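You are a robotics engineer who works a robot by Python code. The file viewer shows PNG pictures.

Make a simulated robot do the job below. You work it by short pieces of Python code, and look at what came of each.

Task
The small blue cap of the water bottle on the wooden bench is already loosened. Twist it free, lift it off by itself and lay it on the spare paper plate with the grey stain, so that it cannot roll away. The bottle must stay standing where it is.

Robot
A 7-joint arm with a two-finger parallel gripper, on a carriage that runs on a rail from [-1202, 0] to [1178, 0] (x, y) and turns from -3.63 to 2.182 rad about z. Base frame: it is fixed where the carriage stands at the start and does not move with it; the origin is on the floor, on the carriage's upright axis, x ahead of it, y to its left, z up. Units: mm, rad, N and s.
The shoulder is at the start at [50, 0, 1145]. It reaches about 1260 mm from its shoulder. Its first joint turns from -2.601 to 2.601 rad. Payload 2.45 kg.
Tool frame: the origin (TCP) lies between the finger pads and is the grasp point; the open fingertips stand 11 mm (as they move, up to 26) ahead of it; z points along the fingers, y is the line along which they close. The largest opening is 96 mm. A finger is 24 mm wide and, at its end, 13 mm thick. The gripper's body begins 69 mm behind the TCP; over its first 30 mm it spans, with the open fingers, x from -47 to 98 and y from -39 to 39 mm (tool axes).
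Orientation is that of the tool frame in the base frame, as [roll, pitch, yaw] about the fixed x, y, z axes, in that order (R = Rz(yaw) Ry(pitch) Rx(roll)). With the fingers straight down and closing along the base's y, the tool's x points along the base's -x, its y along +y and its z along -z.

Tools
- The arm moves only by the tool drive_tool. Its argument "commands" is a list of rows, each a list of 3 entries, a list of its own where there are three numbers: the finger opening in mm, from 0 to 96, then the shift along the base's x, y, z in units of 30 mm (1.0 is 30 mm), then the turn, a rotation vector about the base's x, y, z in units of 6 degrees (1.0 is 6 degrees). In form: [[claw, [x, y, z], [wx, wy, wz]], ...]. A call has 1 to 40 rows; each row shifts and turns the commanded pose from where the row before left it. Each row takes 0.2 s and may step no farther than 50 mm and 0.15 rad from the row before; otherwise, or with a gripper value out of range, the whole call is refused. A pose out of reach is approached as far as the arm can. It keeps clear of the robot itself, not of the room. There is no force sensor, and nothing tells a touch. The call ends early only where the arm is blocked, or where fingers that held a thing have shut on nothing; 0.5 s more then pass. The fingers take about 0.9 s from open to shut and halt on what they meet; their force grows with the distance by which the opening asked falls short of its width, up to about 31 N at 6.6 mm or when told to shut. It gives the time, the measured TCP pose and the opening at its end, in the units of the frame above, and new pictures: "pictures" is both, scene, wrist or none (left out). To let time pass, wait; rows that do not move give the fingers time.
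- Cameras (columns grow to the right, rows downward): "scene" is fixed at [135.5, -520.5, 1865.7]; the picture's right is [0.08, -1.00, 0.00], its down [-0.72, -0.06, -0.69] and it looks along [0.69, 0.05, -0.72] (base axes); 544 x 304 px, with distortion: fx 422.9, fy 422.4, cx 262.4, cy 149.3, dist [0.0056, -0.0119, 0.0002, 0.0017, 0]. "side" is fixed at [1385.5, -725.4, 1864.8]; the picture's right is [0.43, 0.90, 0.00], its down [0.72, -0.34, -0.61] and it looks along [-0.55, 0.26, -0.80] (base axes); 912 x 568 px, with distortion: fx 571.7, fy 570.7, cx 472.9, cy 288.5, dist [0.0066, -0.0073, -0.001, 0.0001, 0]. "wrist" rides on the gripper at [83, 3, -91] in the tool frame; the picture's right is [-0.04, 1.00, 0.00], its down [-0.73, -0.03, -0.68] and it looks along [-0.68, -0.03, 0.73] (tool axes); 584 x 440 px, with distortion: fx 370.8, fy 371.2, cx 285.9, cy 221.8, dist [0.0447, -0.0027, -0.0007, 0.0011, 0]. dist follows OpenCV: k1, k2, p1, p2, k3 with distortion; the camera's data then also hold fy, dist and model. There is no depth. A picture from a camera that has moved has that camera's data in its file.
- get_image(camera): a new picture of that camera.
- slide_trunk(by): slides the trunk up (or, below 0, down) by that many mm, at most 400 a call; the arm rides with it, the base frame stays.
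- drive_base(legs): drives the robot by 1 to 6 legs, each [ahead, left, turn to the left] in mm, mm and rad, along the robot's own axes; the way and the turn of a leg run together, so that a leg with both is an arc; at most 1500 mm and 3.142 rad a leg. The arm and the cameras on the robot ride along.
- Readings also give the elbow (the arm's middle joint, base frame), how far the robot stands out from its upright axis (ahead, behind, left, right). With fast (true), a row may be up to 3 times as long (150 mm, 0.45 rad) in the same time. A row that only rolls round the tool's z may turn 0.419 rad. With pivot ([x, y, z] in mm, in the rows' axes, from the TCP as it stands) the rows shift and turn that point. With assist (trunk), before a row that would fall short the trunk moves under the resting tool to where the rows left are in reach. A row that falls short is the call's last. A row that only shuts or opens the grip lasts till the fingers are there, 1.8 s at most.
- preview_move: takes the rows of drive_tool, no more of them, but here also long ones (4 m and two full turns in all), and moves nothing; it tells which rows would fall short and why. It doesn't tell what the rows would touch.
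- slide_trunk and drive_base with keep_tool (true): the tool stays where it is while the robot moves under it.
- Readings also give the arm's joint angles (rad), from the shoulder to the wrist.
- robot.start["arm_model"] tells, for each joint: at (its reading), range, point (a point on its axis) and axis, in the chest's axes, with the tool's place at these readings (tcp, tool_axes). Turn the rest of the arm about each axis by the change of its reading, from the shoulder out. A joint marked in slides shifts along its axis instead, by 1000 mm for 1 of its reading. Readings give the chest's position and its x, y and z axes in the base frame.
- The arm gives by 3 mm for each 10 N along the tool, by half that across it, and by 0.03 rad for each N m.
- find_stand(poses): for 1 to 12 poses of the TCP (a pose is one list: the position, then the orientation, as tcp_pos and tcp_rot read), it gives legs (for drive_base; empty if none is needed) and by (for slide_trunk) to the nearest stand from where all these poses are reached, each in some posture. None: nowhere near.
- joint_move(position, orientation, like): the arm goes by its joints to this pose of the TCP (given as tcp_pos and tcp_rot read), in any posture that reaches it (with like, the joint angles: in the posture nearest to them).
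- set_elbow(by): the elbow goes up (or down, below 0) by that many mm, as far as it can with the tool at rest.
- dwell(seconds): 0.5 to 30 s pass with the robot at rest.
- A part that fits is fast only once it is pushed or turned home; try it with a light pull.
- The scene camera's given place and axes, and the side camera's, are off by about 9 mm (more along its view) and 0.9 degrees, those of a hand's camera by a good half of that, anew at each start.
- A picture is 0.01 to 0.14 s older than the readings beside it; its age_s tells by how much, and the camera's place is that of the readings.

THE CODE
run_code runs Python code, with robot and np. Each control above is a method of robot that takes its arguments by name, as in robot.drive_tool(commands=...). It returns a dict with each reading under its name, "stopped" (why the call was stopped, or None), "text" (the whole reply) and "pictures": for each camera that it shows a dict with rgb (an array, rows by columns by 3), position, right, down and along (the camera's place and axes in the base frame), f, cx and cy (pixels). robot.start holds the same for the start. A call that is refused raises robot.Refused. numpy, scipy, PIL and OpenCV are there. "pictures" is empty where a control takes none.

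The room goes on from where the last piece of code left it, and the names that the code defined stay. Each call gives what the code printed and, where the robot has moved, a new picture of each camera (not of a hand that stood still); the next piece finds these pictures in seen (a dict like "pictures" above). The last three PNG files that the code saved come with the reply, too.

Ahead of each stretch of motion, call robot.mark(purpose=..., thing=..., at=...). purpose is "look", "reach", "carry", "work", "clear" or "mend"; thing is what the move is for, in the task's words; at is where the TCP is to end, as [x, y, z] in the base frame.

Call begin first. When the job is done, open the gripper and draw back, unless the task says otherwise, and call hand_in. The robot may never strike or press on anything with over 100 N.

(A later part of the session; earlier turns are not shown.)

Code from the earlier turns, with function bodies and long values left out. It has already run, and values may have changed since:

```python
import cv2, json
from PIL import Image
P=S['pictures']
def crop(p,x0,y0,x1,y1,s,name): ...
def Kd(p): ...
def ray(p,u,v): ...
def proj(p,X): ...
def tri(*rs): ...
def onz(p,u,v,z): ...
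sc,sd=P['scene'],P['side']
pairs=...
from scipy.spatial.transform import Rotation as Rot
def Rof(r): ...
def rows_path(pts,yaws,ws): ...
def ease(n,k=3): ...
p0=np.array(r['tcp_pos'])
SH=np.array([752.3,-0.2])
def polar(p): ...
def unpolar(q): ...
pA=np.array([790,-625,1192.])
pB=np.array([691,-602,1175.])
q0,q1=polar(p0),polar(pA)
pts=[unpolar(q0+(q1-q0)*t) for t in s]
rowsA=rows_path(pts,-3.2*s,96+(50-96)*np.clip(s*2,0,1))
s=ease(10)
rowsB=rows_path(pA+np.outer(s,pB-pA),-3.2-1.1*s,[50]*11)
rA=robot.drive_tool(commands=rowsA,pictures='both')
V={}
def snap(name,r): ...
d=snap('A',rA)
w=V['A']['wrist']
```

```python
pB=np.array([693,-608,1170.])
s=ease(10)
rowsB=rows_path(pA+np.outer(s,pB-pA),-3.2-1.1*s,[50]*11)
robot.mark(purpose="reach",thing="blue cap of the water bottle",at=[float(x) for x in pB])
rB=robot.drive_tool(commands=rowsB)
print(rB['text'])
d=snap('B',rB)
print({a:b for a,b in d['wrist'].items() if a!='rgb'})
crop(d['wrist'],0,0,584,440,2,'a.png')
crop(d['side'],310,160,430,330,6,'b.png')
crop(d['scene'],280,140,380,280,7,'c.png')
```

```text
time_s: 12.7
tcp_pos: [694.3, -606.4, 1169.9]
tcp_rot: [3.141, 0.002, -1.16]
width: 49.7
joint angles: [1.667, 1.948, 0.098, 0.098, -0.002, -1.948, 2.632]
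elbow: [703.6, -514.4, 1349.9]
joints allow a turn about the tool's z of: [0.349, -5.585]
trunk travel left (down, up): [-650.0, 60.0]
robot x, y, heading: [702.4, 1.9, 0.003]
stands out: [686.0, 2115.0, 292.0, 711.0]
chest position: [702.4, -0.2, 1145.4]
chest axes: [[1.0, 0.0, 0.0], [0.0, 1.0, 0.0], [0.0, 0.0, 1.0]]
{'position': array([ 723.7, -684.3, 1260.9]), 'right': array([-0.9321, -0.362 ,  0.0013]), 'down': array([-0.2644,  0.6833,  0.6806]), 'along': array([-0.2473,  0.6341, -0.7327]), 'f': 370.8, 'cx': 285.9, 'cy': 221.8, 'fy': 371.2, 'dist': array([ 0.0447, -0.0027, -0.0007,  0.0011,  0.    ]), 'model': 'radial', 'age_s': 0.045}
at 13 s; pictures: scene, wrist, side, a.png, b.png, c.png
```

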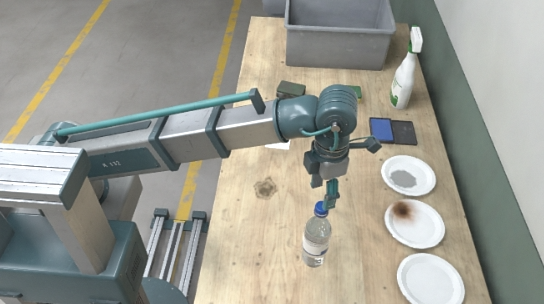

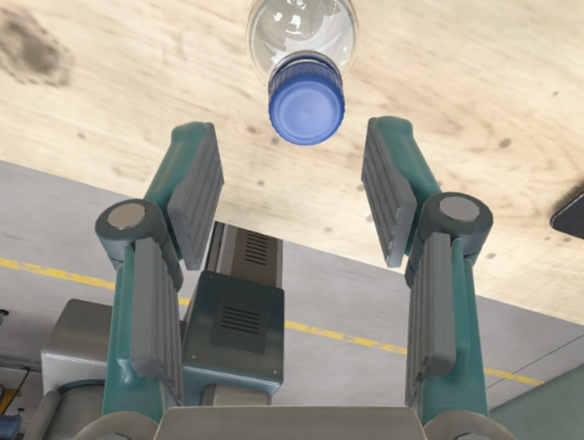

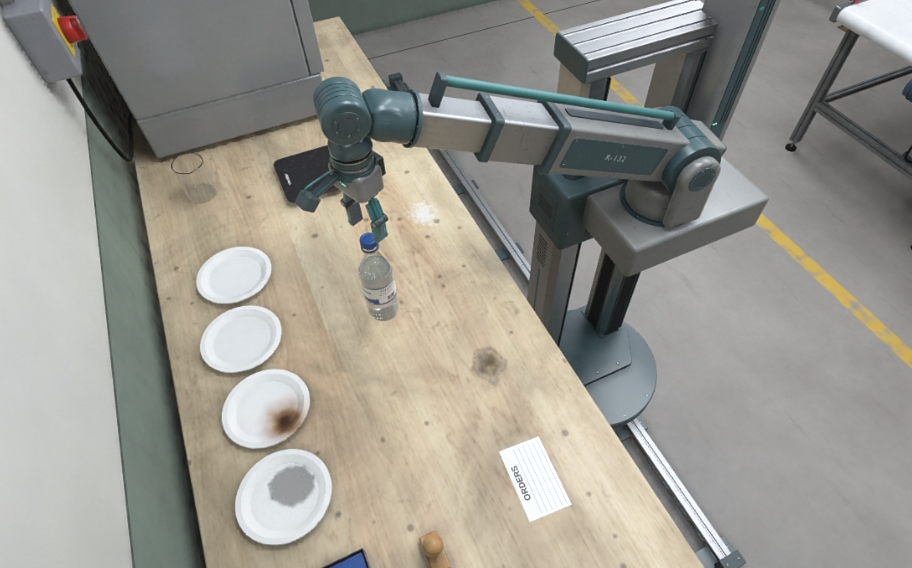

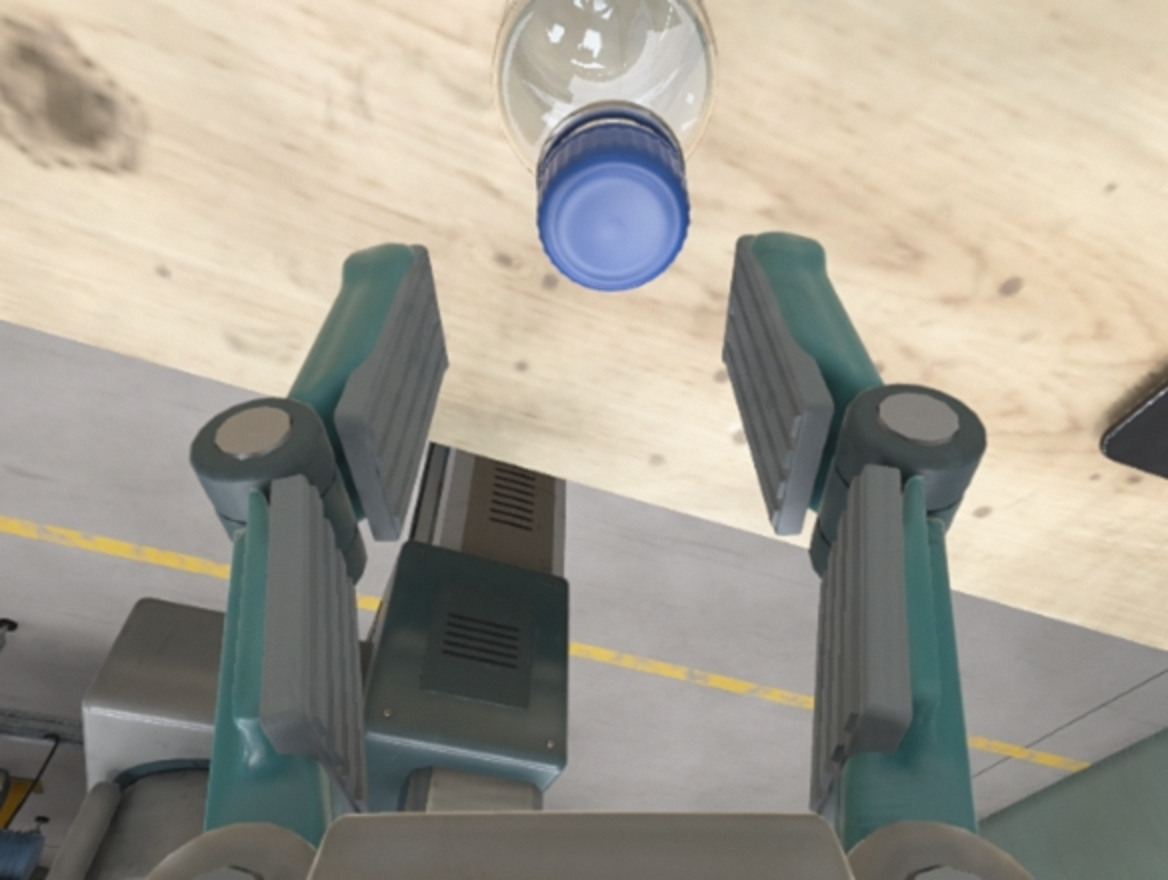

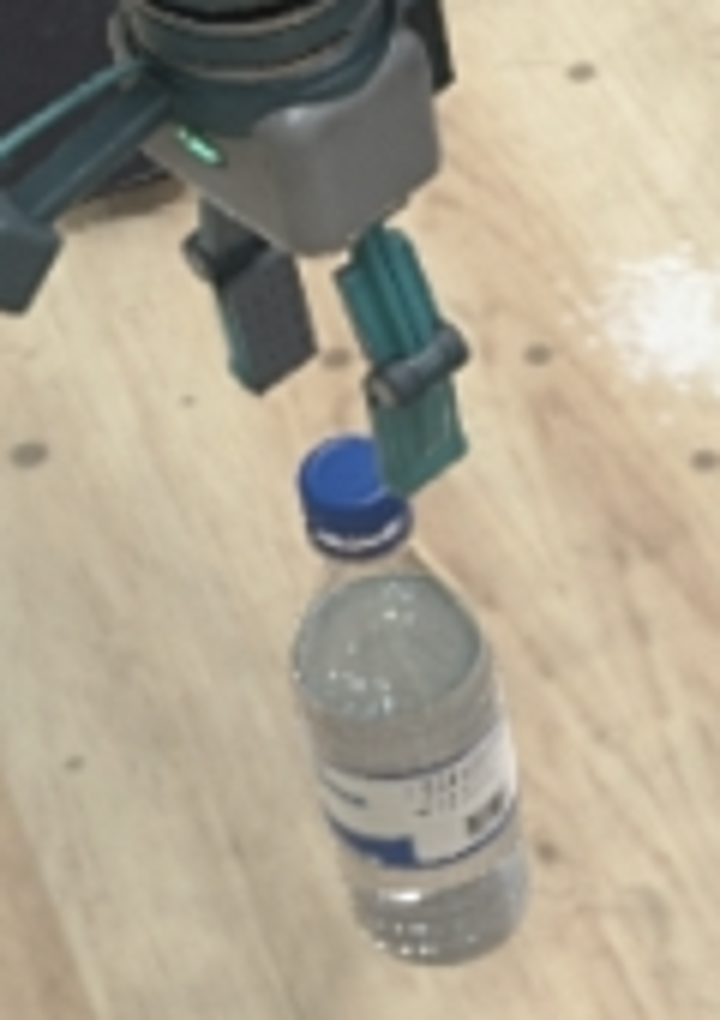

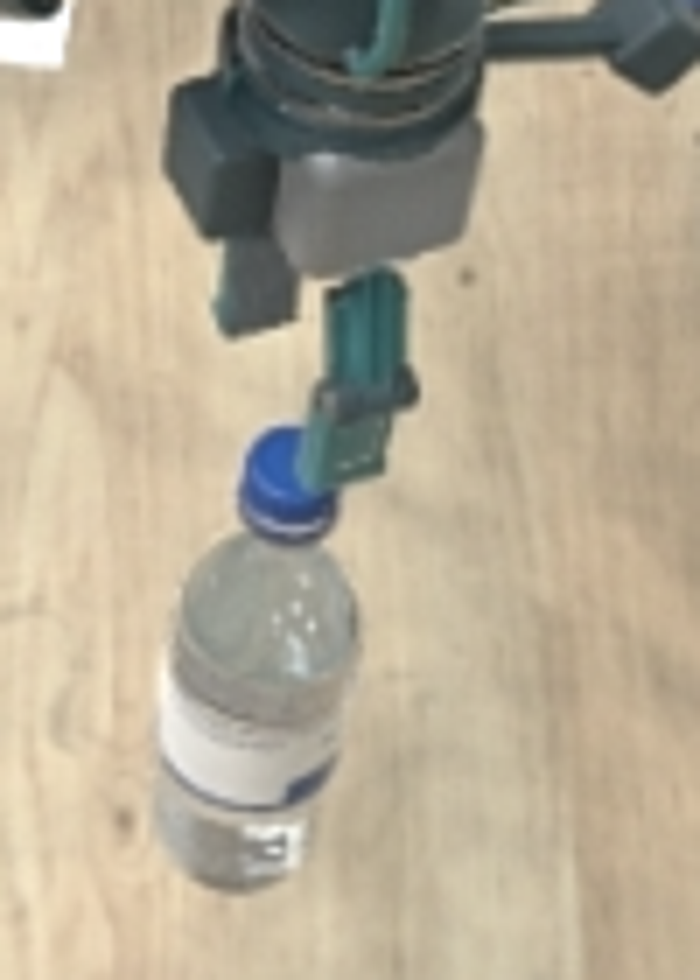

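```python
from scipy import ndimage as ndi
def spots(p,s1,th):
    rgb=np.asarray(p['rgb']).astype(float); g=rgb.mean(2)
    D=ndi.gaussian_filter(g,s1*2.2)-ndi.gaussian_filter(g,s1)
    mx=(D==ndi.maximum_filter(D,9))&(D>th)
    out=[]
    for v,u in zip(*np.nonzero(mx)):
        R=int(s1*4)+1
        if u<R or v<R or u>=g.shape[1]-R or v>=g.shape[0]-R: continue
        a=np.linspace(0,2*np.pi,24,endpoint=False)
        ring=rgb[np.round(v+R*np.sin(a)).astype(int),np.round(u+R*np.cos(a)).astype(int)]
        if ring.mean(1).std()>9 or (ring[:,0]-ring[:,2]).min()<15: continue
        du=0.5*(D[v,u-1]-D[v,u+1])/(D[v,u-1]-2*D[v,u]+D[v,u+1]);dv=0.5*(D[v-1,u]-D[v+1,u])/(D[v-1,u]-2*D[v,u]+D[v+1,u])
        X=onz(p,u+du,v+dv,900)
        if -1020<X[1]<-300: out.append((u+du,v+dv,X[0],X[1],D[v,u]))
    return np.array(out)
SP={'A':spots(V['A']['wrist'],1.8,7),'B':spots(V['B']['wrist'],1.8,7),'side':spots(sd,1.4,7),'scene':spots(sc,1.1,6)}
np.set_printoptions(suppress=True,linewidth=150)
for k,v in SP.items(): print(k);print(v[np.argsort(v[:,2])].round(1))
crop(P['wrist'],30,130,170,325,6,'a.png')
crop(P['wrist'],425,125,565,320,6,'b.png')
crop(V['B']['wrist'],255,45,360,150,10,'c.png')
```

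```text
A
[[ 193.5  312.6  318.7 -410.4   19.6]
 [ 270.3  292.2  364.  -554.9    7.9]
 [ 548.5  268.9  383.4 -993.1   19.5]
 [ 347.3  262.4  427.7 -683.8   24.3]
 [ 230.9  258.1  455.4 -505.2    8.6]
 [ 218.   254.3  465.9 -487.5   20.5]
 [ 568.7  213.2  500.4 -976.7   14.6]
 [ 235.6  169.1  616.7 -543.     7.5]
 [ 439.4  144.3  627.  -787.    19. ]
 [ 117.9  143.9  664.1 -413.3   20. ]
 [ 162.3  114.3  695.4 -476.4   20. ]
 [ 188.7   98.2  710.7 -510.3   11. ]
 [  99.7  102.7  714.  -414.4    8.1]
 [ 213.9   91.9  715.  -538.6    8.2]
 [ 219.    72.6  734.2 -548.4    8. ]
 [ 238.8   61.4  743.1 -570.4    7.9]
 [ 150.2   67.   745.7 -480.9    7.3]
 [  49.4   45.1  773.1 -392.6   11.8]
 [ 186.1   24.2  780.3 -527.7    7.8]
 [ 166.5   12.1  791.5 -512.7    8.4]]
B
[[ 547.   238.   261.1 -471.4   12.1]
 [ 490.6  255.6  305.1 -416.    22.9]
 [ 537.   213.   308.8 -501.6    9.4]
 [ 509.2  204.9  350.9 -499.9    7.5]
 [ 549.8  162.6  355.9 -565.2    7.1]
 [ 512.9  168.1  388.3 -545.     7.6]
 [ 555.    93.4  417.2 -628.2   14.1]
 [ 503.4  144.   421.7 -566.3   19.9]
 [ 453.7  175.9  443.9 -512.3    8.7]
 [ 473.8  150.   446.3 -549.    10.3]
 [ 486.8  125.3  454.3 -577.9    7.9]
 [ 458.2  127.4  480.6 -565.6    8.2]
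 [ 327.9  229.3  543.9 -379.6   14.3]
 [ 383.   105.9  567.8 -558.6    9.4]
 [ 350.3  155.1  571.1 -494.5    7.9]
 [ 260.4  182.7  654.  -420.9   18.8]
 [ 252.   129.6  685.  -484.9   19.4]
 [ 247.5   95.7  700.5 -519.1   10.4]
 [ 235.2   48.9  724.  -557.3    7.2]
 [ 231.4   19.8  733.5 -579.1    7.7]
 [ 179.8   50.9  771.  -536.8    7.7]
 [ 165.2   62.2  782.  -521.7    7.6]
 [ 118.3  171.6  813.9 -375.7   10.4]
 [  81.2  135.6  854.  -410.3   16.2]]
side
[[ 335.9   81.2 -140.7 -439.    11.4]
 [ 248.   196.7  235.8 -776.8   18.4]
 [ 406.3  171.7  316.2 -398.6   21.4]
 [ 358.3  200.6  363.2 -541.     8.2]
 [ 382.8  193.   363.5 -478.8    7.3]
 [ 175.6  267.9  391.4 -967.6   19.2]
 [ 314.6  235.2  427.6 -667.3   22.7]
 [ 365.8  219.2  429.9 -545.1   21.7]
 [ 375.9  223.   451.7 -527.9   10.6]
 [ 399.3  218.6  461.7 -473.9   17.9]
 [ 168.4  298.1  469.7 -993.3   13.1]
 [ 401.   226.9  488.4 -480.     7.4]
 [ 191.4  302.9  503.3 -952.    10.4]
 [ 427.1  236.3  541.5 -437.    21.9]
 [ 459.   227.2  547.3 -359.3   16.7]
 [ 321.8  286.9  579.4 -695.5    7.7]
 [ 415.9  264.1  607.1 -491.2    9.7]
 [ 400.8  270.6  610.  -527.8    7.1]
 [ 293.5  314.5  623.8 -768.3   13. ]
 [ 410.   281.8  647.5 -521.2    7.9]
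 [ 463.4  265.6  655.9 -399.    15.3]
 [ 439.   276.   659.7 -458.7   18. ]
 [ 442.7  285.6  687.1 -462.1   17.1]
 [ 431.7  297.5  706.1 -495.7    8.9]
 [ 418.7  311.4  727.2 -533.8    9. ]
 [ 494.3  298.2  764.4 -378.1    7.9]
 [ 437.3  323.8  772.  -511.4    8.2]
 [ 516.3  311.3  813.9 -352.5   11.9]
 [ 510.8  331.9  853.7 -386.3   14.9]
 [ 394.1  392.2  878.2 -645.3    8.9]
 [ 467.6  380.   914.4 -510.8    7.9]
 [ 382.3  439.6  956.1 -697.1   18.3]
 [ 426.3  422.8  960.4 -614.8   21.2]
 [ 493.   408.7  987.6 -494.1    7.9]
 [ 477.4  416.   988.2 -526.1    7.1]
 [ 406.2  463.  1013.6 -674.5    7.2]
 [ 514.8  420.8 1025.8 -469.3    8.6]
 [ 473.8  441.  1028.3 -552.5    8.7]
 [ 518.1  429.8 1043.6 -472.1    8.7]
 [ 337.8  514.  1044.7 -806.3   23.5]
 [ 373.3  521.8 1081.3 -758.3    9.6]
 [ 564.4  432.3 1083.3 -400.1   21.8]
 [ 409.8  527.4 1114.8 -708.3   19.5]
 [ 509.4  508.2 1157.4 -549.8    7. ]
 [ 427.5  558.2 1169.5 -700.4   10.6]
 [ 588.3  493.4 1192.9 -420.1   19.3]
 [ 614.6  535.8 1267.9 -418.6   16.7]]
scene
[[ 294.1  289.7  598.5 -559.8    6. ]
 [ 258.5  285.7  601.7 -473.7    6.7]
 [ 268.5  284.6  606.5 -497.7   10.6]
 [ 284.1  284.5  609.8 -535.4    8.1]
 [ 295.3  284.3  612.5 -562.2    6.4]
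 [ 365.8  288.3  616.  -731.2    6.3]
 [ 384.2  287.5  621.6 -775.4   16.1]
 [ 265.8  272.1  638.7 -488.8    6.1]
 [ 336.   277.2  638.9 -661.     6.7]
 [ 219.2  268.3  639.5 -372.5    7.9]
 [ 272.8  270.3  644.9 -505.7    6.1]
 [ 282.   270.3  646.6 -528.6    9.2]
 [ 233.5  263.1  656.5 -406.1   19.2]
 [ 257.3  263.6  660.  -465.8   19.3]
 [ 269.2  262.9  664.4 -495.4    6.5]
 [ 259.5  254.1  686.9 -469.1   19.4]
 [ 272.9  248.9  704.9 -502.4   10. ]
 [ 236.2  245.9  706.  -407.     8.1]
 [ 261.8  243.9  717.2 -472.6    6.2]
 [ 288.   242.6  726.6 -540.4    9.5]
 [ 297.2  240.3  735.3 -564.2    7.1]
 [ 291.   234.3  752.4 -547.5    7.3]
 [ 374.3  236.7  762.6 -766.3    6.8]
 [ 230.8  226.   765.2 -385.     8.7]
 [ 280.4  227.3  771.7 -518.3    8. ]
 [ 243.2  220.1  786.8 -416.2    6.4]
 [ 224.1  210.4  814.7 -359.9   11.4]
 [ 336.1  210.8  838.  -669.5    6.8]
 [ 237.8  199.4  855.3 -393.3   13.5]
 [ 290.8  191.6  895.5 -542.3    6.3]
 [ 346.2  179.   955.7 -704.2   16.4]
 [ 318.1  176.1  960.2 -621.4   18. ]
 [ 293.2  163.6 1004.5 -546.     6.4]
 [ 250.6  142.3 1085.3 -406.9   23.1]
 [ 346.7  141.4 1113.9 -714.7   17.8]
 [ 259.7  119.7 1195.5 -427.2   13.1]
 [ 253.   117.  1207.1 -403.1    6.6]
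 [ 261.1  105.3 1270.4 -425.7    8.3]
 [ 378.9   88.8 1397.3 -847.8    6.8]
 [ 258.9   78.9 1422.6 -405.1    6. ]
 [ 250.5   54.3 1582.8 -357.2    9.2]
 [ 274.3   38.9 1704.7 -446.     6.7]]
at 13 s; pictures: a.png, b.png, c.png
```

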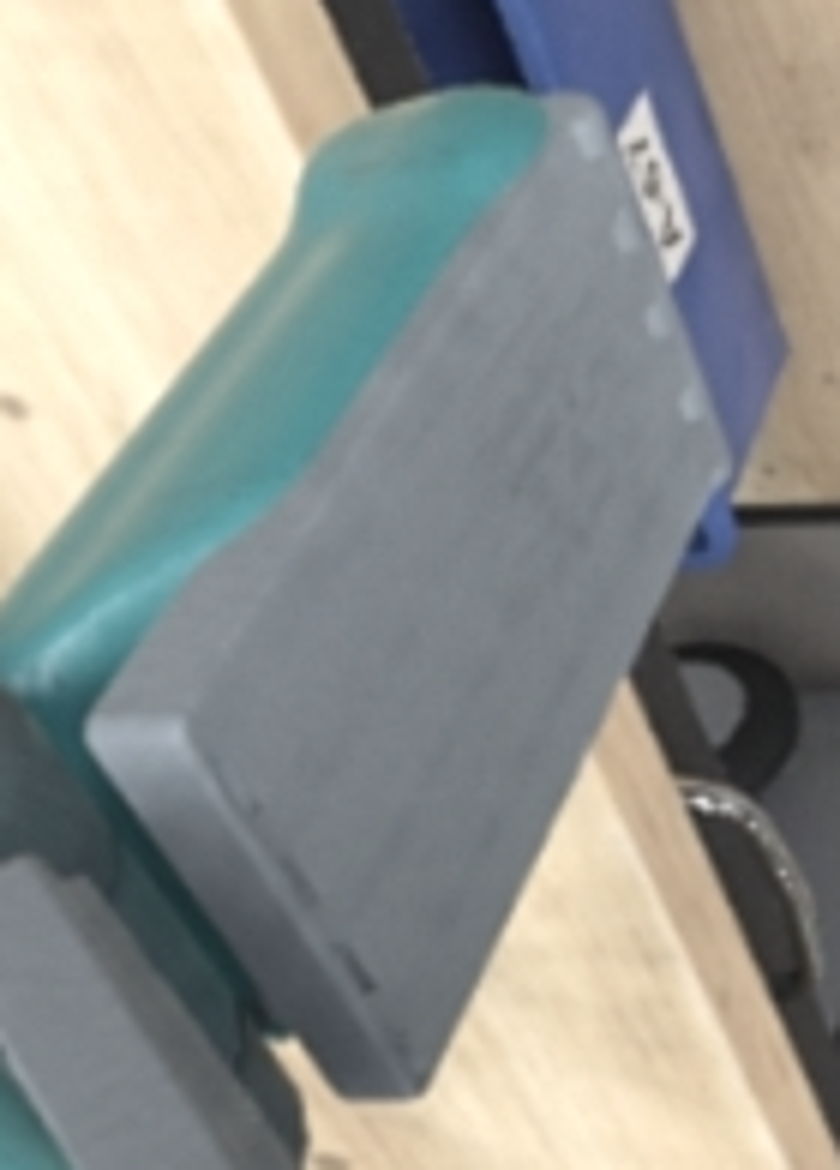

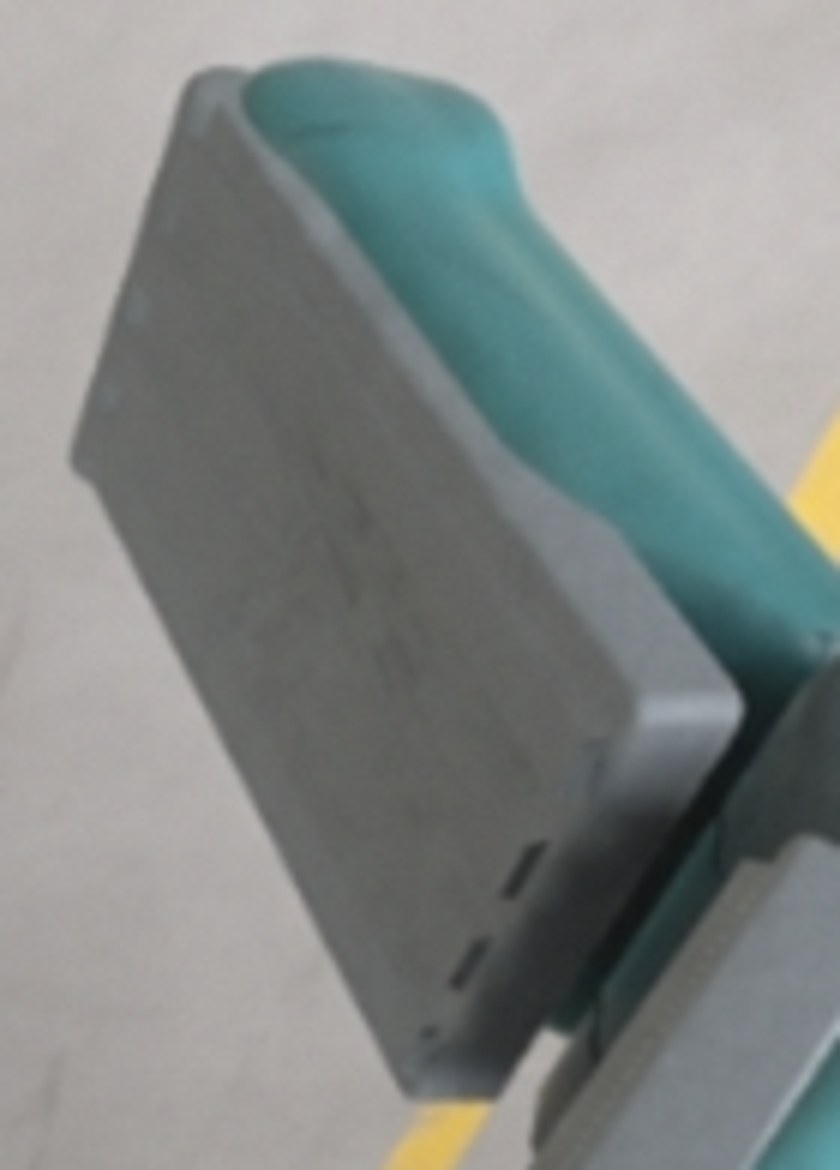

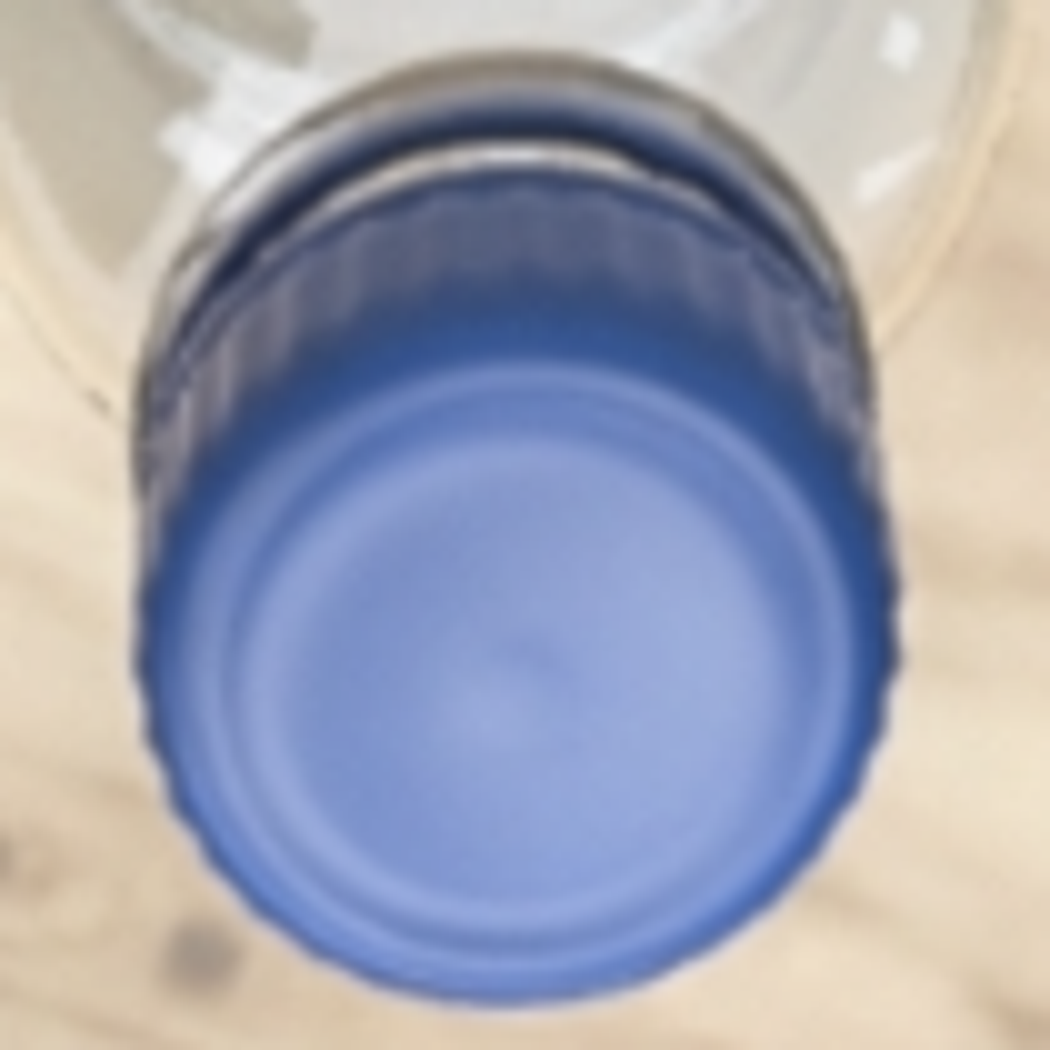

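```python
from scipy.optimize import least_squares
def cu(x0,y0,s,pts): return [(x0+u/s-.5,y0+v/s-.5) for u,v in pts]
def camR(p):
    M=np.array([p['right'],p['down'],p['along']]).T;U,_,Vt=np.linalg.svd(M);return U@Vt
hs=[(Rof(V[k]['r']).T@camR(V[k]['wrist']),Rof(V[k]['r']).T@(V[k]['wrist']['position']-np.array(V[k]['r']['tcp_pos']))) for k in 'AB']
print(hs)
Rhe=Rot.from_matrix([h[0] for h in hs]).mean().as_matrix();the=np.mean([h[1] for h in hs],0)
cams={'A':V['A']['wrist'],'B':V['B']['wrist'],'side':sd,'scene':sc}
tracks=[
{'A':(193.5,312.6),'B':(490.6,255.6),'side':(406.3,171.7)},
{'A':(548.5,268.9),'side':(175.6,267.9)},
{'A':(347.3,262.4),'side':(314.6,235.2)},
{'A':(218,254.3),'side':(399.3,218.6)},
{'A':(568.7,213.2),'side':(191.4,302.9)},
{'A':(439.4,144.3),'side':(293.5,314.5),'scene':(384.2,287.5)},
{'A':(117.9,143.9),'B':(260.4,182.7),'side':(463.4,265.6),'scene':(233.5,263.1)},
{'A':(162.3,114.3),'B':(252,129.6),'side':(442.7,285.6),'scene':(259.5,254.1)},
{'A':(188.7,98.2),'B':(247.5,95.7),'side':(431.7,297.5),'scene':(272.9,248.9)},
{'B':(504.8,143),'side':(365.8,219.2)},
{'B':(327.9,229.3),'side':(459,227.2)},
{'B':(81.2,135.6),'side':(510.8,331.9),'scene':(237.8,199.4)},
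{'side':(382.3,439.6),'scene':(346.2,179)},
{'side':(426.3,422.8),'scene':(318.1,176.1)},
{'side':(564.4,432.3),'scene':(250.6,142.3)},
{'side':(409.8,527.4),'scene':(346.7,141.4)},
{'side':(588.3,493.4),'scene':(259.7,119.7)},
{'side':(439,276),'scene':(257.3,263.6)},
]
capobs={'A':cu(245,195,12,[(465,668)])[0],'B':cu(255,45,10,[(515,685)])[0],'side':pairs['cap'][1],'scene':pairs['cap'][0]}
# near tip, far tip, far base, near base
pads={96:(cu(30,130,6,[(598,92),(733,472),(422,1104),(185,722)]),cu(425,125,6,[(190,66),(68,466),(408,1102),(640,702)])),
      49.7:(cu(150,105,4,[(252,70),(297,314),(197,662),(128,408)]),cu(150,105,4,[(876,52),(843,297),(952,651),(1012,392)]))}
def pj(p,Rc,t,X):
    K,d=Kd(p);c=(np.atleast_2d(X)-t)@Rc
    x=c[:,0]/c[:,2];y=c[:,1]/c[:,2];r2=x*x+y*y;k=1+d[0]*r2+d[1]*r2*r2
    return np.c_[K[0,0]*(x*k+2*d[2]*x*y+d[3]*(r2+2*x*x))+K[0,2],K[1,1]*(y*k+d[2]*(r2+2*y*y)+2*d[3]*x*y)+K[1,2]]
rv=lambda v:Rot.from_rotvec(v).as_matrix()
def toolpose(p):
    Rt=camR(p)@Rhe.T;return Rt,np.array(p['position'])-Rt@the
def model(x):
    Rh=rv(x[3:6])@Rhe;th=the+x[0:3];C={}
    for k,i in (('side',6),('scene',12)): C[k]=(rv(x[i+3:i+6])@camR(cams[k]),cams[k]['position']+x[i:i+3])
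    for k,i in (('A',18),('B',24)):
        Rt,tt=toolpose(cams[k]);Rt=rv(x[i+3:i+6])@Rt;tt=tt+x[i:i+3];C[k]=(Rt@Rh,tt+Rt@th)
    return Rh,th,C
def res(x,usepads=True):
    Rh,th,C=model(x);o=[x[0:3]/4,x[3:6]/.008,x[6:9]/9,x[9:12]/.012,x[12:15]/9,x[15:18]/.012,x[18:21]/.5,x[21:24]/.002,x[24:27]/.5,x[27:30]/.002]
    zb=x[30];cap=x[31:34];a,t96,t50,L,dw=x[34:39]
    o.append([(a-11.5)/1,(t96-11)/.7,(t50-22)/5,(L-37)/5,dw/1])
    for k,uv in capobs.items(): o.append((pj(cams[k],*C[k],cap)[0]-uv)/.5)
    for w_,tz in ((96,t96),(49.7,t50)):
        for sg,uv in zip((-1,1),pads[w_]):
            y=sg*(w_+dw)/2
            o.append(((pj(cams['A'],Rh,th,np.array([[a,y,tz],[-a,y,tz],[-a,y,tz-L],[a,y,tz-L]]))-uv)/1.).ravel()*usepads)
    for j,tr in enumerate(tracks):
        X=np.r_[x[39+2*j:41+2*j],zb]
        for k,uv in tr.items(): o.append((pj(cams[k],*C[k],X)[0]-uv)/.5)
    return np.concatenate(o)
x0=np.r_[np.zeros(30),900,691,-605,1116,11.5,11,22,37,0,np.concatenate([onz(sd,*t['side'],900)[:2] for t in tracks])]
for up in (False,True):
    f=least_squares(res,x0,args=(up,),loss='soft_l1',x_scale='jac');x=f.x;sg=np.sqrt(np.diag(np.linalg.inv(f.jac.T@f.jac)))
    print('cost',f.cost,len(f.fun));print('he',x[:6].round(4),sg[:6].round(4));print(x[6:30].round(3));print('bench,cap,pad',x[30:39].round(2),sg[30:39].round(2))
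print(f.fun[35:75].round(1))
XF=x
```

```text
[(array([[-0.03934698, -0.73338687, -0.67867188],
       [ 0.99922559, -0.02874573, -0.02686832],
       [ 0.00019595, -0.67920349,  0.73394998]]), array([ 82.66584953,   1.82555909, -90.38182702])), (array([[-0.04035141, -0.73339188, -0.67860748],
       [ 0.99918535, -0.03005196, -0.02693556],
       [-0.00063916, -0.67914154,  0.73400706]]), array([ 82.97737814,   4.20856715, -91.16365877]))]
cost 7.717027183339803 165
he [-14.5905  -1.4626   1.0115   0.0084   0.0033  -0.0036] [1.5445 1.327  3.8639 0.0024 0.003  0.0057]
[-2.208 -4.932  2.88  -0.006  0.002  0.001 -1.137  0.938  2.303 -0.006  0.001  0.    -0.036 -0.038 -0.071 -0.    -0.    -0.     0.046  0.049  0.055
  0.    -0.     0.001]
bench,cap,pad [ 903.93  687.47 -608.48 1120.96   11.5    11.     22.     37.      0.  ] [5.81 1.08 1.08 4.51 1.   0.7  5.   5.   1.  ]
cost 38.0649938929039 165
he [-14.6204  -1.651    4.5541   0.0076   0.0078  -0.0055] [0.7856 0.3767 1.3023 0.0022 0.003  0.0029]
[-0.326 -3.565  3.507 -0.008 -0.     0.003 -2.697  0.343  1.926 -0.006  0.003  0.002 -0.089 -0.07   0.028 -0.001  0.001 -0.     0.098  0.079 -0.044
  0.001 -0.001  0.   ]
bench,cap,pad [ 897.54  687.65 -608.8  1116.53   11.83   10.9    24.31   42.62    1.54] [2.55 0.69 0.63 1.37 0.19 0.7  0.77 0.59 1.01]
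[-0.2  0.1  0.1 -0.2 -0.1 -0.1 -0.1 -0.2 -2.8  0.2 -2.4 -1.9  2.   0.3  0.2  0.   3.4  0.4  3.2 -2.2 -1.2  0.8 -0.4 -0.2 -1.4 -0.2 -1.5 -1.5  3.1
  1.2  1.9  0.4  2.3 -0.3  2.5 -0.6 -2.5  1.  -2.8 -0.3]
at 13 s; pictures: none, as the robot has not moved
```

```python
g=robot.get_image(camera='wrist');print(g['text']);print(g['pictures']['wrist']['position'])
the=np.array([83,3,-91.])
def res2(x):
    Rh,th,C=model(x);o=[x[0:3]/7,x[3:6]/.008,x[6:9]/9,x[9:12]/.012,x[12:15]/9,x[15:18]/.012,x[18:21]/.7,x[21:24]/.002,x[24:27]/.7,x[27:30]/.002]
    zb=x[30];cap=x[31:34];a,t96,t50,L,dw=x[34:39];dwb,ab=x[-2:]
    o.append([(a-12)/.5,(t96-11)/.7,(t50-22)/5,(L-37)/5,dw/1,dwb/3,(ab-12)/1])
    for k,uv in capobs.items(): o.append((pj(cams[k],*C[k],cap)[0]-uv)/.5)
    for w_,tz in ((96,t96),(49.7,t50)):
        for sg,uv in zip((-1,1),pads[w_]):
            y=sg*(w_+dw)/2;yb=sg*(w_+dwb)/2
            o.append(((pj(cams['A'],Rh,th,np.array([[a,y,tz],[-a,y,tz],[-ab,yb,tz-L],[ab,yb,tz-L]]))-uv)/1.).ravel())
    for j,tr in enumerate(tracks):
        X=np.r_[x[39+2*j:41+2*j],zb]
        for k,uv in tr.items(): o.append((pj(cams[k],*C[k],X)[0]-uv)/.5)
    return np.concatenate(o)
f=least_squares(res2,np.r_[XF,0,12],loss='soft_l1',x_scale='jac');x=f.x;sg=np.sqrt(np.diag(np.linalg.inv(f.jac.T@f.jac)))
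print('cost',f.cost);print('he',x[:6].round(4),sg[:6].round(4));print('bench,cap,pad',x[30:39].round(2),sg[30:39].round(2),x[-2:])
X2=x;Rh,th,C=model(x);cap=x[31:34]
Rt,tt=toolpose(cams['B']);print('tool B',tt,Rt[:,2]);print('tool A',toolpose(cams['A'])[1])
def circ(c,r,n=60):
    a=np.linspace(0,2*np.pi,n);return np.array(c)+np.c_[r*np.cos(a),r*np.sin(a),0*a]
def over(p,RT,box,s,curves,name):
    x0,y0,x1,y1=box
    im=np.array(Image.fromarray(np.asarray(p['rgb']).astype(np.uint8)).crop(box).resize(((x1-x0)*s,(y1-y0)*s),Image.BICUBIC))
    for cv in curves:
        uv=(pj(p,*RT,cv)-[x0,y0]+.5)*s
        cv2.polylines(im,[uv.round().astype(np.int32)],False,(255,0,0),1)
    Image.fromarray(im).save(name)
tz=x[36];cur=[circ(cap,14.5),circ(cap-[0,0,14],15.7)]
for y in (-24.85,24.85): cur.append(tt+np.array([[12,y,tz-20],[12,y,tz],[-12,y,tz],[-12,y,tz-20]])@Rt.T)
over(V['B']['side'],C['side'],(335,195,400,265),14,cur,'a.png')
over(V['B']['scene'],C['scene'],(298,170,348,225),16,cur,'b.png')
over(V['A']['wrist'],C['A'],(245,195,325,275),12,cur[:2],'c.png')
```

```text
taken
[ 723.7 -684.3 1260.9]
cost 10.8347608347134
he [-13.6573  -1.6401   4.53     0.0074   0.0042  -0.0061] [0.4818 0.3457 0.9507 0.0019 0.0028 0.0026]
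bench,cap,pad [ 898.55  687.76 -609.06 1116.72   12.26   10.94   24.54   42.26    0.5 ] [2.64 0.85 0.71 1.46 0.16 0.69 0.74 0.39 0.51] [ 3.51990611 11.80975599]
tool B [ 693.18798654 -606.86421677 1170.06104079] [-0.00171596  0.00140642 -0.99999754]
tool A [ 790.33106026 -621.714462   1192.47931038]
at 13 s; pictures: a.png, b.png, c.png
```

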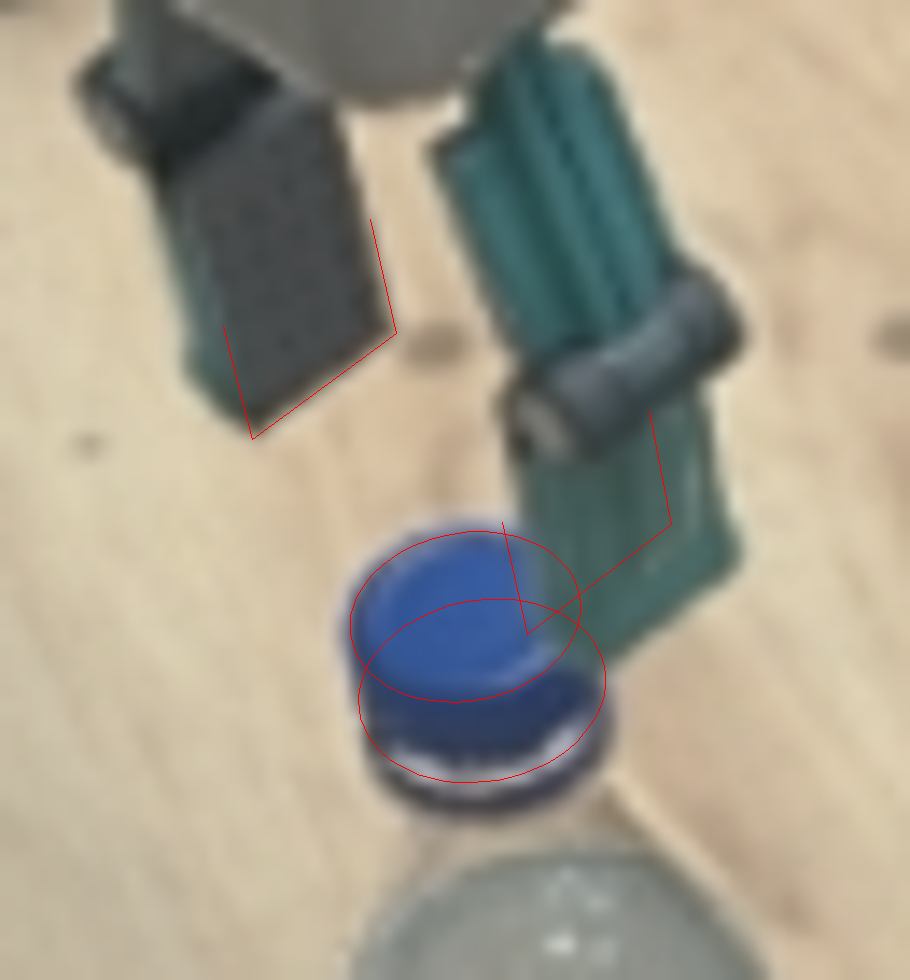

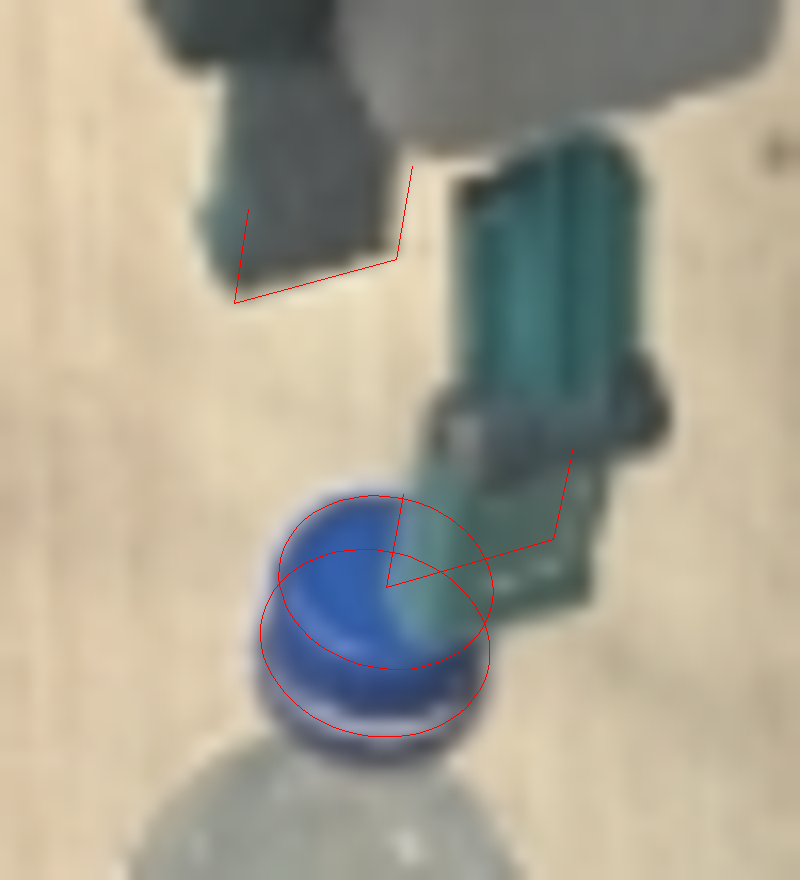

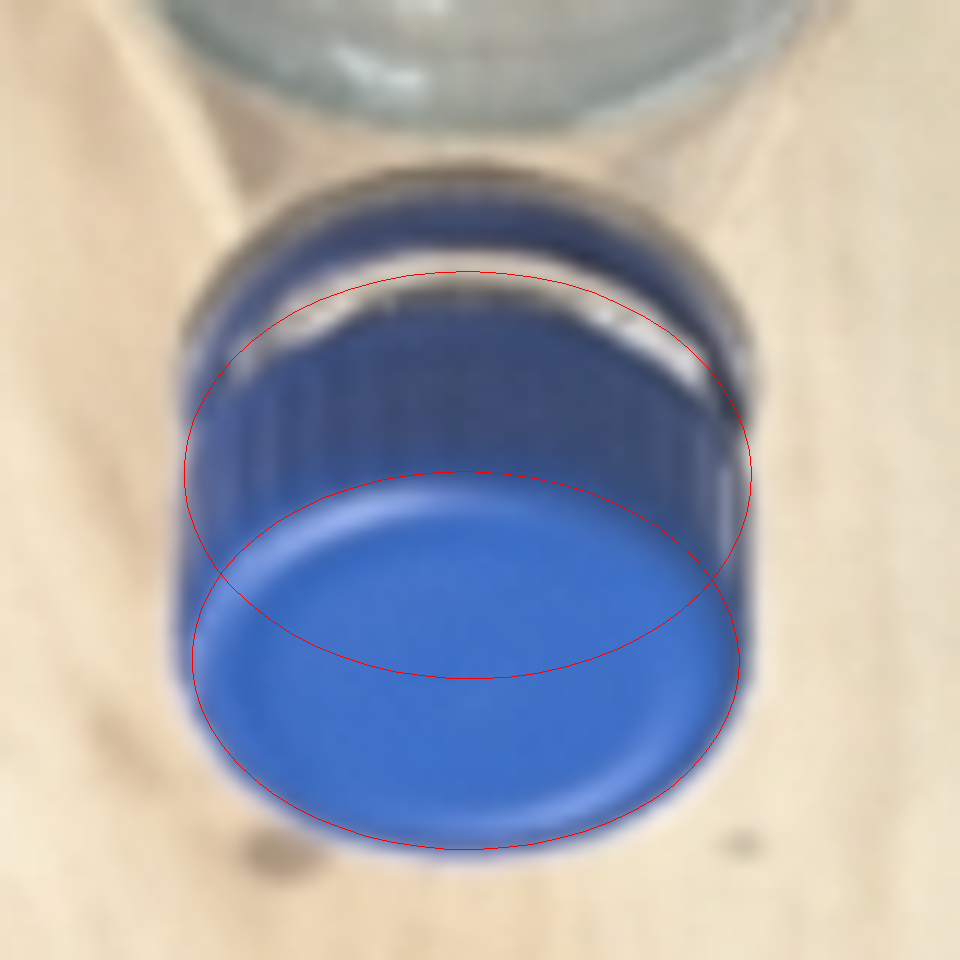

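```python
dl=np.array([-5.7,-2.3,-39.3])
fz=np.array([0,.15,.42,.7,.9,1]);fx=np.array([0,.45,.85,1,1,1])
pts=np.c_[fx*dl[0],fx*dl[1],fz*dl[2]]
robot.mark(purpose="reach",thing="blue cap of the water bottle",at=[687.7,-609,1130.7])
rC=robot.drive_tool(commands=rows_path(pts,np.zeros(6),[50,50,42,42,42,42]))
print(rC['text'])
d=snap('C',rC)
def wc(p):
    Rt,tt=toolpose(p);return Rt@Rh,tt+Rt@th
Rt,tt=toolpose(d['wrist']);print(tt,Rt[:,2])
cur=[circ(cap,14.5),circ(cap-[0,0,13],15.3),circ(cap,.4)]
ax=[tt+np.array([[0,0,0],[0,0,26]])@Rt.T, tt+np.array([[0,-21,14],[0,21,14]])@Rt.T]
over(d['wrist'],wc(d['wrist']),(190,80,400,270),5,cur+ax,'a.png')
crop(d['side'],330,190,430,330,7,'b.png')
```

```text
time_s: 14.1
tcp_pos: [687.5, -608.9, 1132.2]
tcp_rot: [-3.141, 0.002, -1.158]
width: 41.6
joint angles: [1.676, 1.89, 0.093, 0.093, -0.002, -1.892, 2.623]
elbow: [698.9, -513.7, 1316.2]
joints allow a turn about the tool's z of: [0.349, -5.585]
trunk travel left (down, up): [-650.0, 60.0]
robot x, y, heading: [702.4, 1.9, 0.003]
stands out: [686.0, 2115.0, 292.0, 714.0]
chest position: [702.4, -0.2, 1145.4]
chest axes: [[1.0, 0.0, 0.0], [0.0, 1.0, 0.0], [0.0, 0.0, 1.0]]
[ 687.57347909 -608.43738397 1130.9537647 ] [-0.00346359  0.00061103 -0.99999382]
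at 14 s; pictures: scene, wrist, side, a.png, b.png
```

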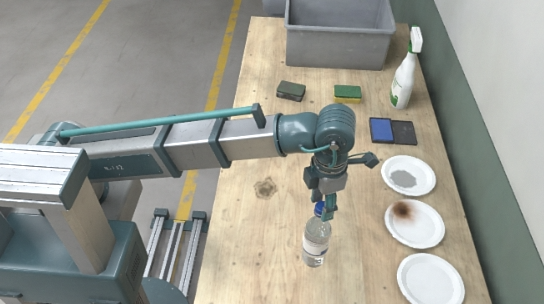

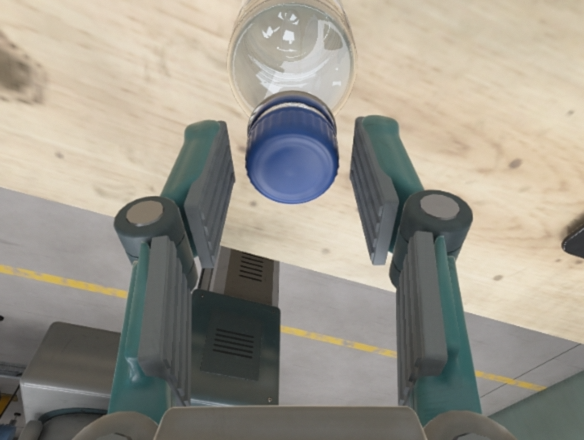

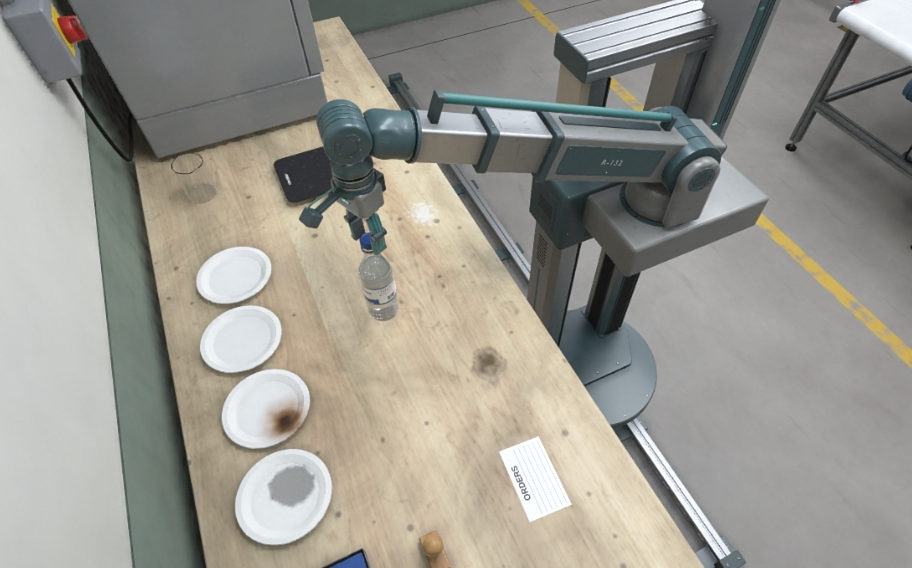

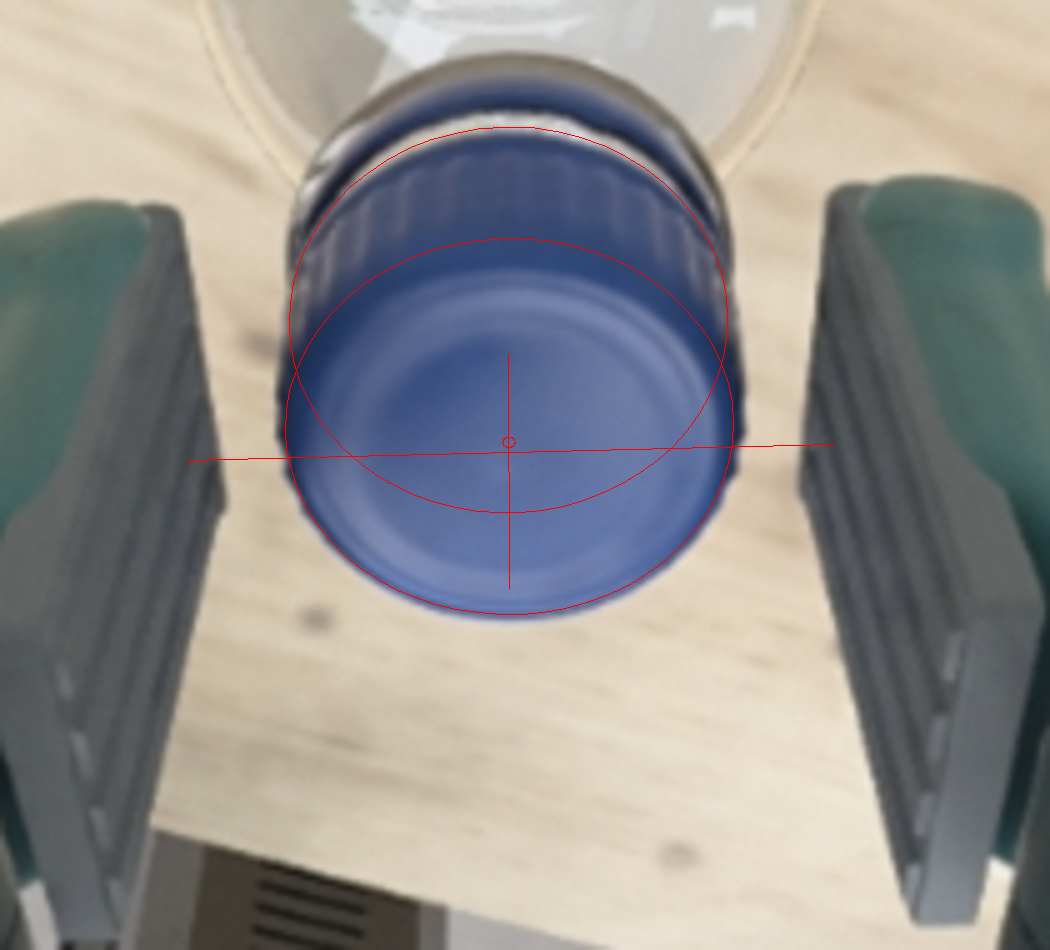

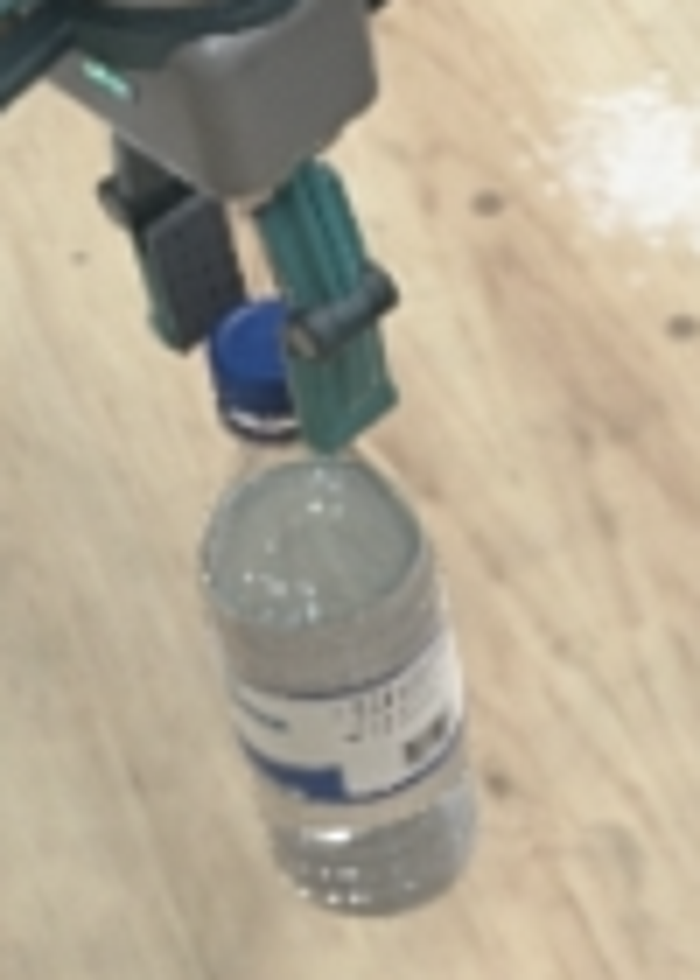

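```python
G=25.5
robot.mark(purpose="work",thing="blue cap of the water bottle",at=[687.7,-609,1131])
rows=[[G,[0,0,0],[0,0,0]],[G,[0,0,0],[0,0,0]]]+[[G,[0,0,0.04/30],[0,0,5/6]]]*4
rD=robot.drive_tool(commands=rows)
print(rD['text'])
d=snap('D',rD)
def pair(keys,cam,box,s,name):
    ims=[np.array(Image.fromarray(np.asarray((P if k=='0' else V[k])[cam]['rgb']).astype(np.uint8)).crop(box).resize(((box[2]-box[0])*s,(box[3]-box[1])*s),Image.BICUBIC)) for k in keys]
    Image.fromarray(np.hstack(ims)).save(name)
pair('CD','wrist',(210,0,380,230),4,'a.png')
pair('CD','side',(345,215,415,330),8,'b.png')
pair('CD','scene',(290,190,345,275),10,'c.png')
```

```text
time_s: 16.1
tcp_pos: [687.3, -608.8, 1132.3]
tcp_rot: [3.136, 0.001, -0.809]
width: 31.5
joint angles: [1.676, 1.89, 0.093, 0.093, -0.003, -1.89, 2.276]
elbow: [698.9, -513.7, 1316.2]
joints allow a turn about the tool's z of: [0.698, -5.236]
trunk travel left (down, up): [-650.0, 60.0]
robot x, y, heading: [702.4, 1.9, 0.003]
stands out: [686.0, 2115.0, 292.0, 698.0]
chest position: [702.4, -0.2, 1145.3]
chest axes: [[1.0, 0.0, 0.0], [0.0, 1.0, 0.0], [0.0, 0.0, 1.0]]
at 16 s; pictures: scene, wrist, side, a.png, b.png, c.png
```

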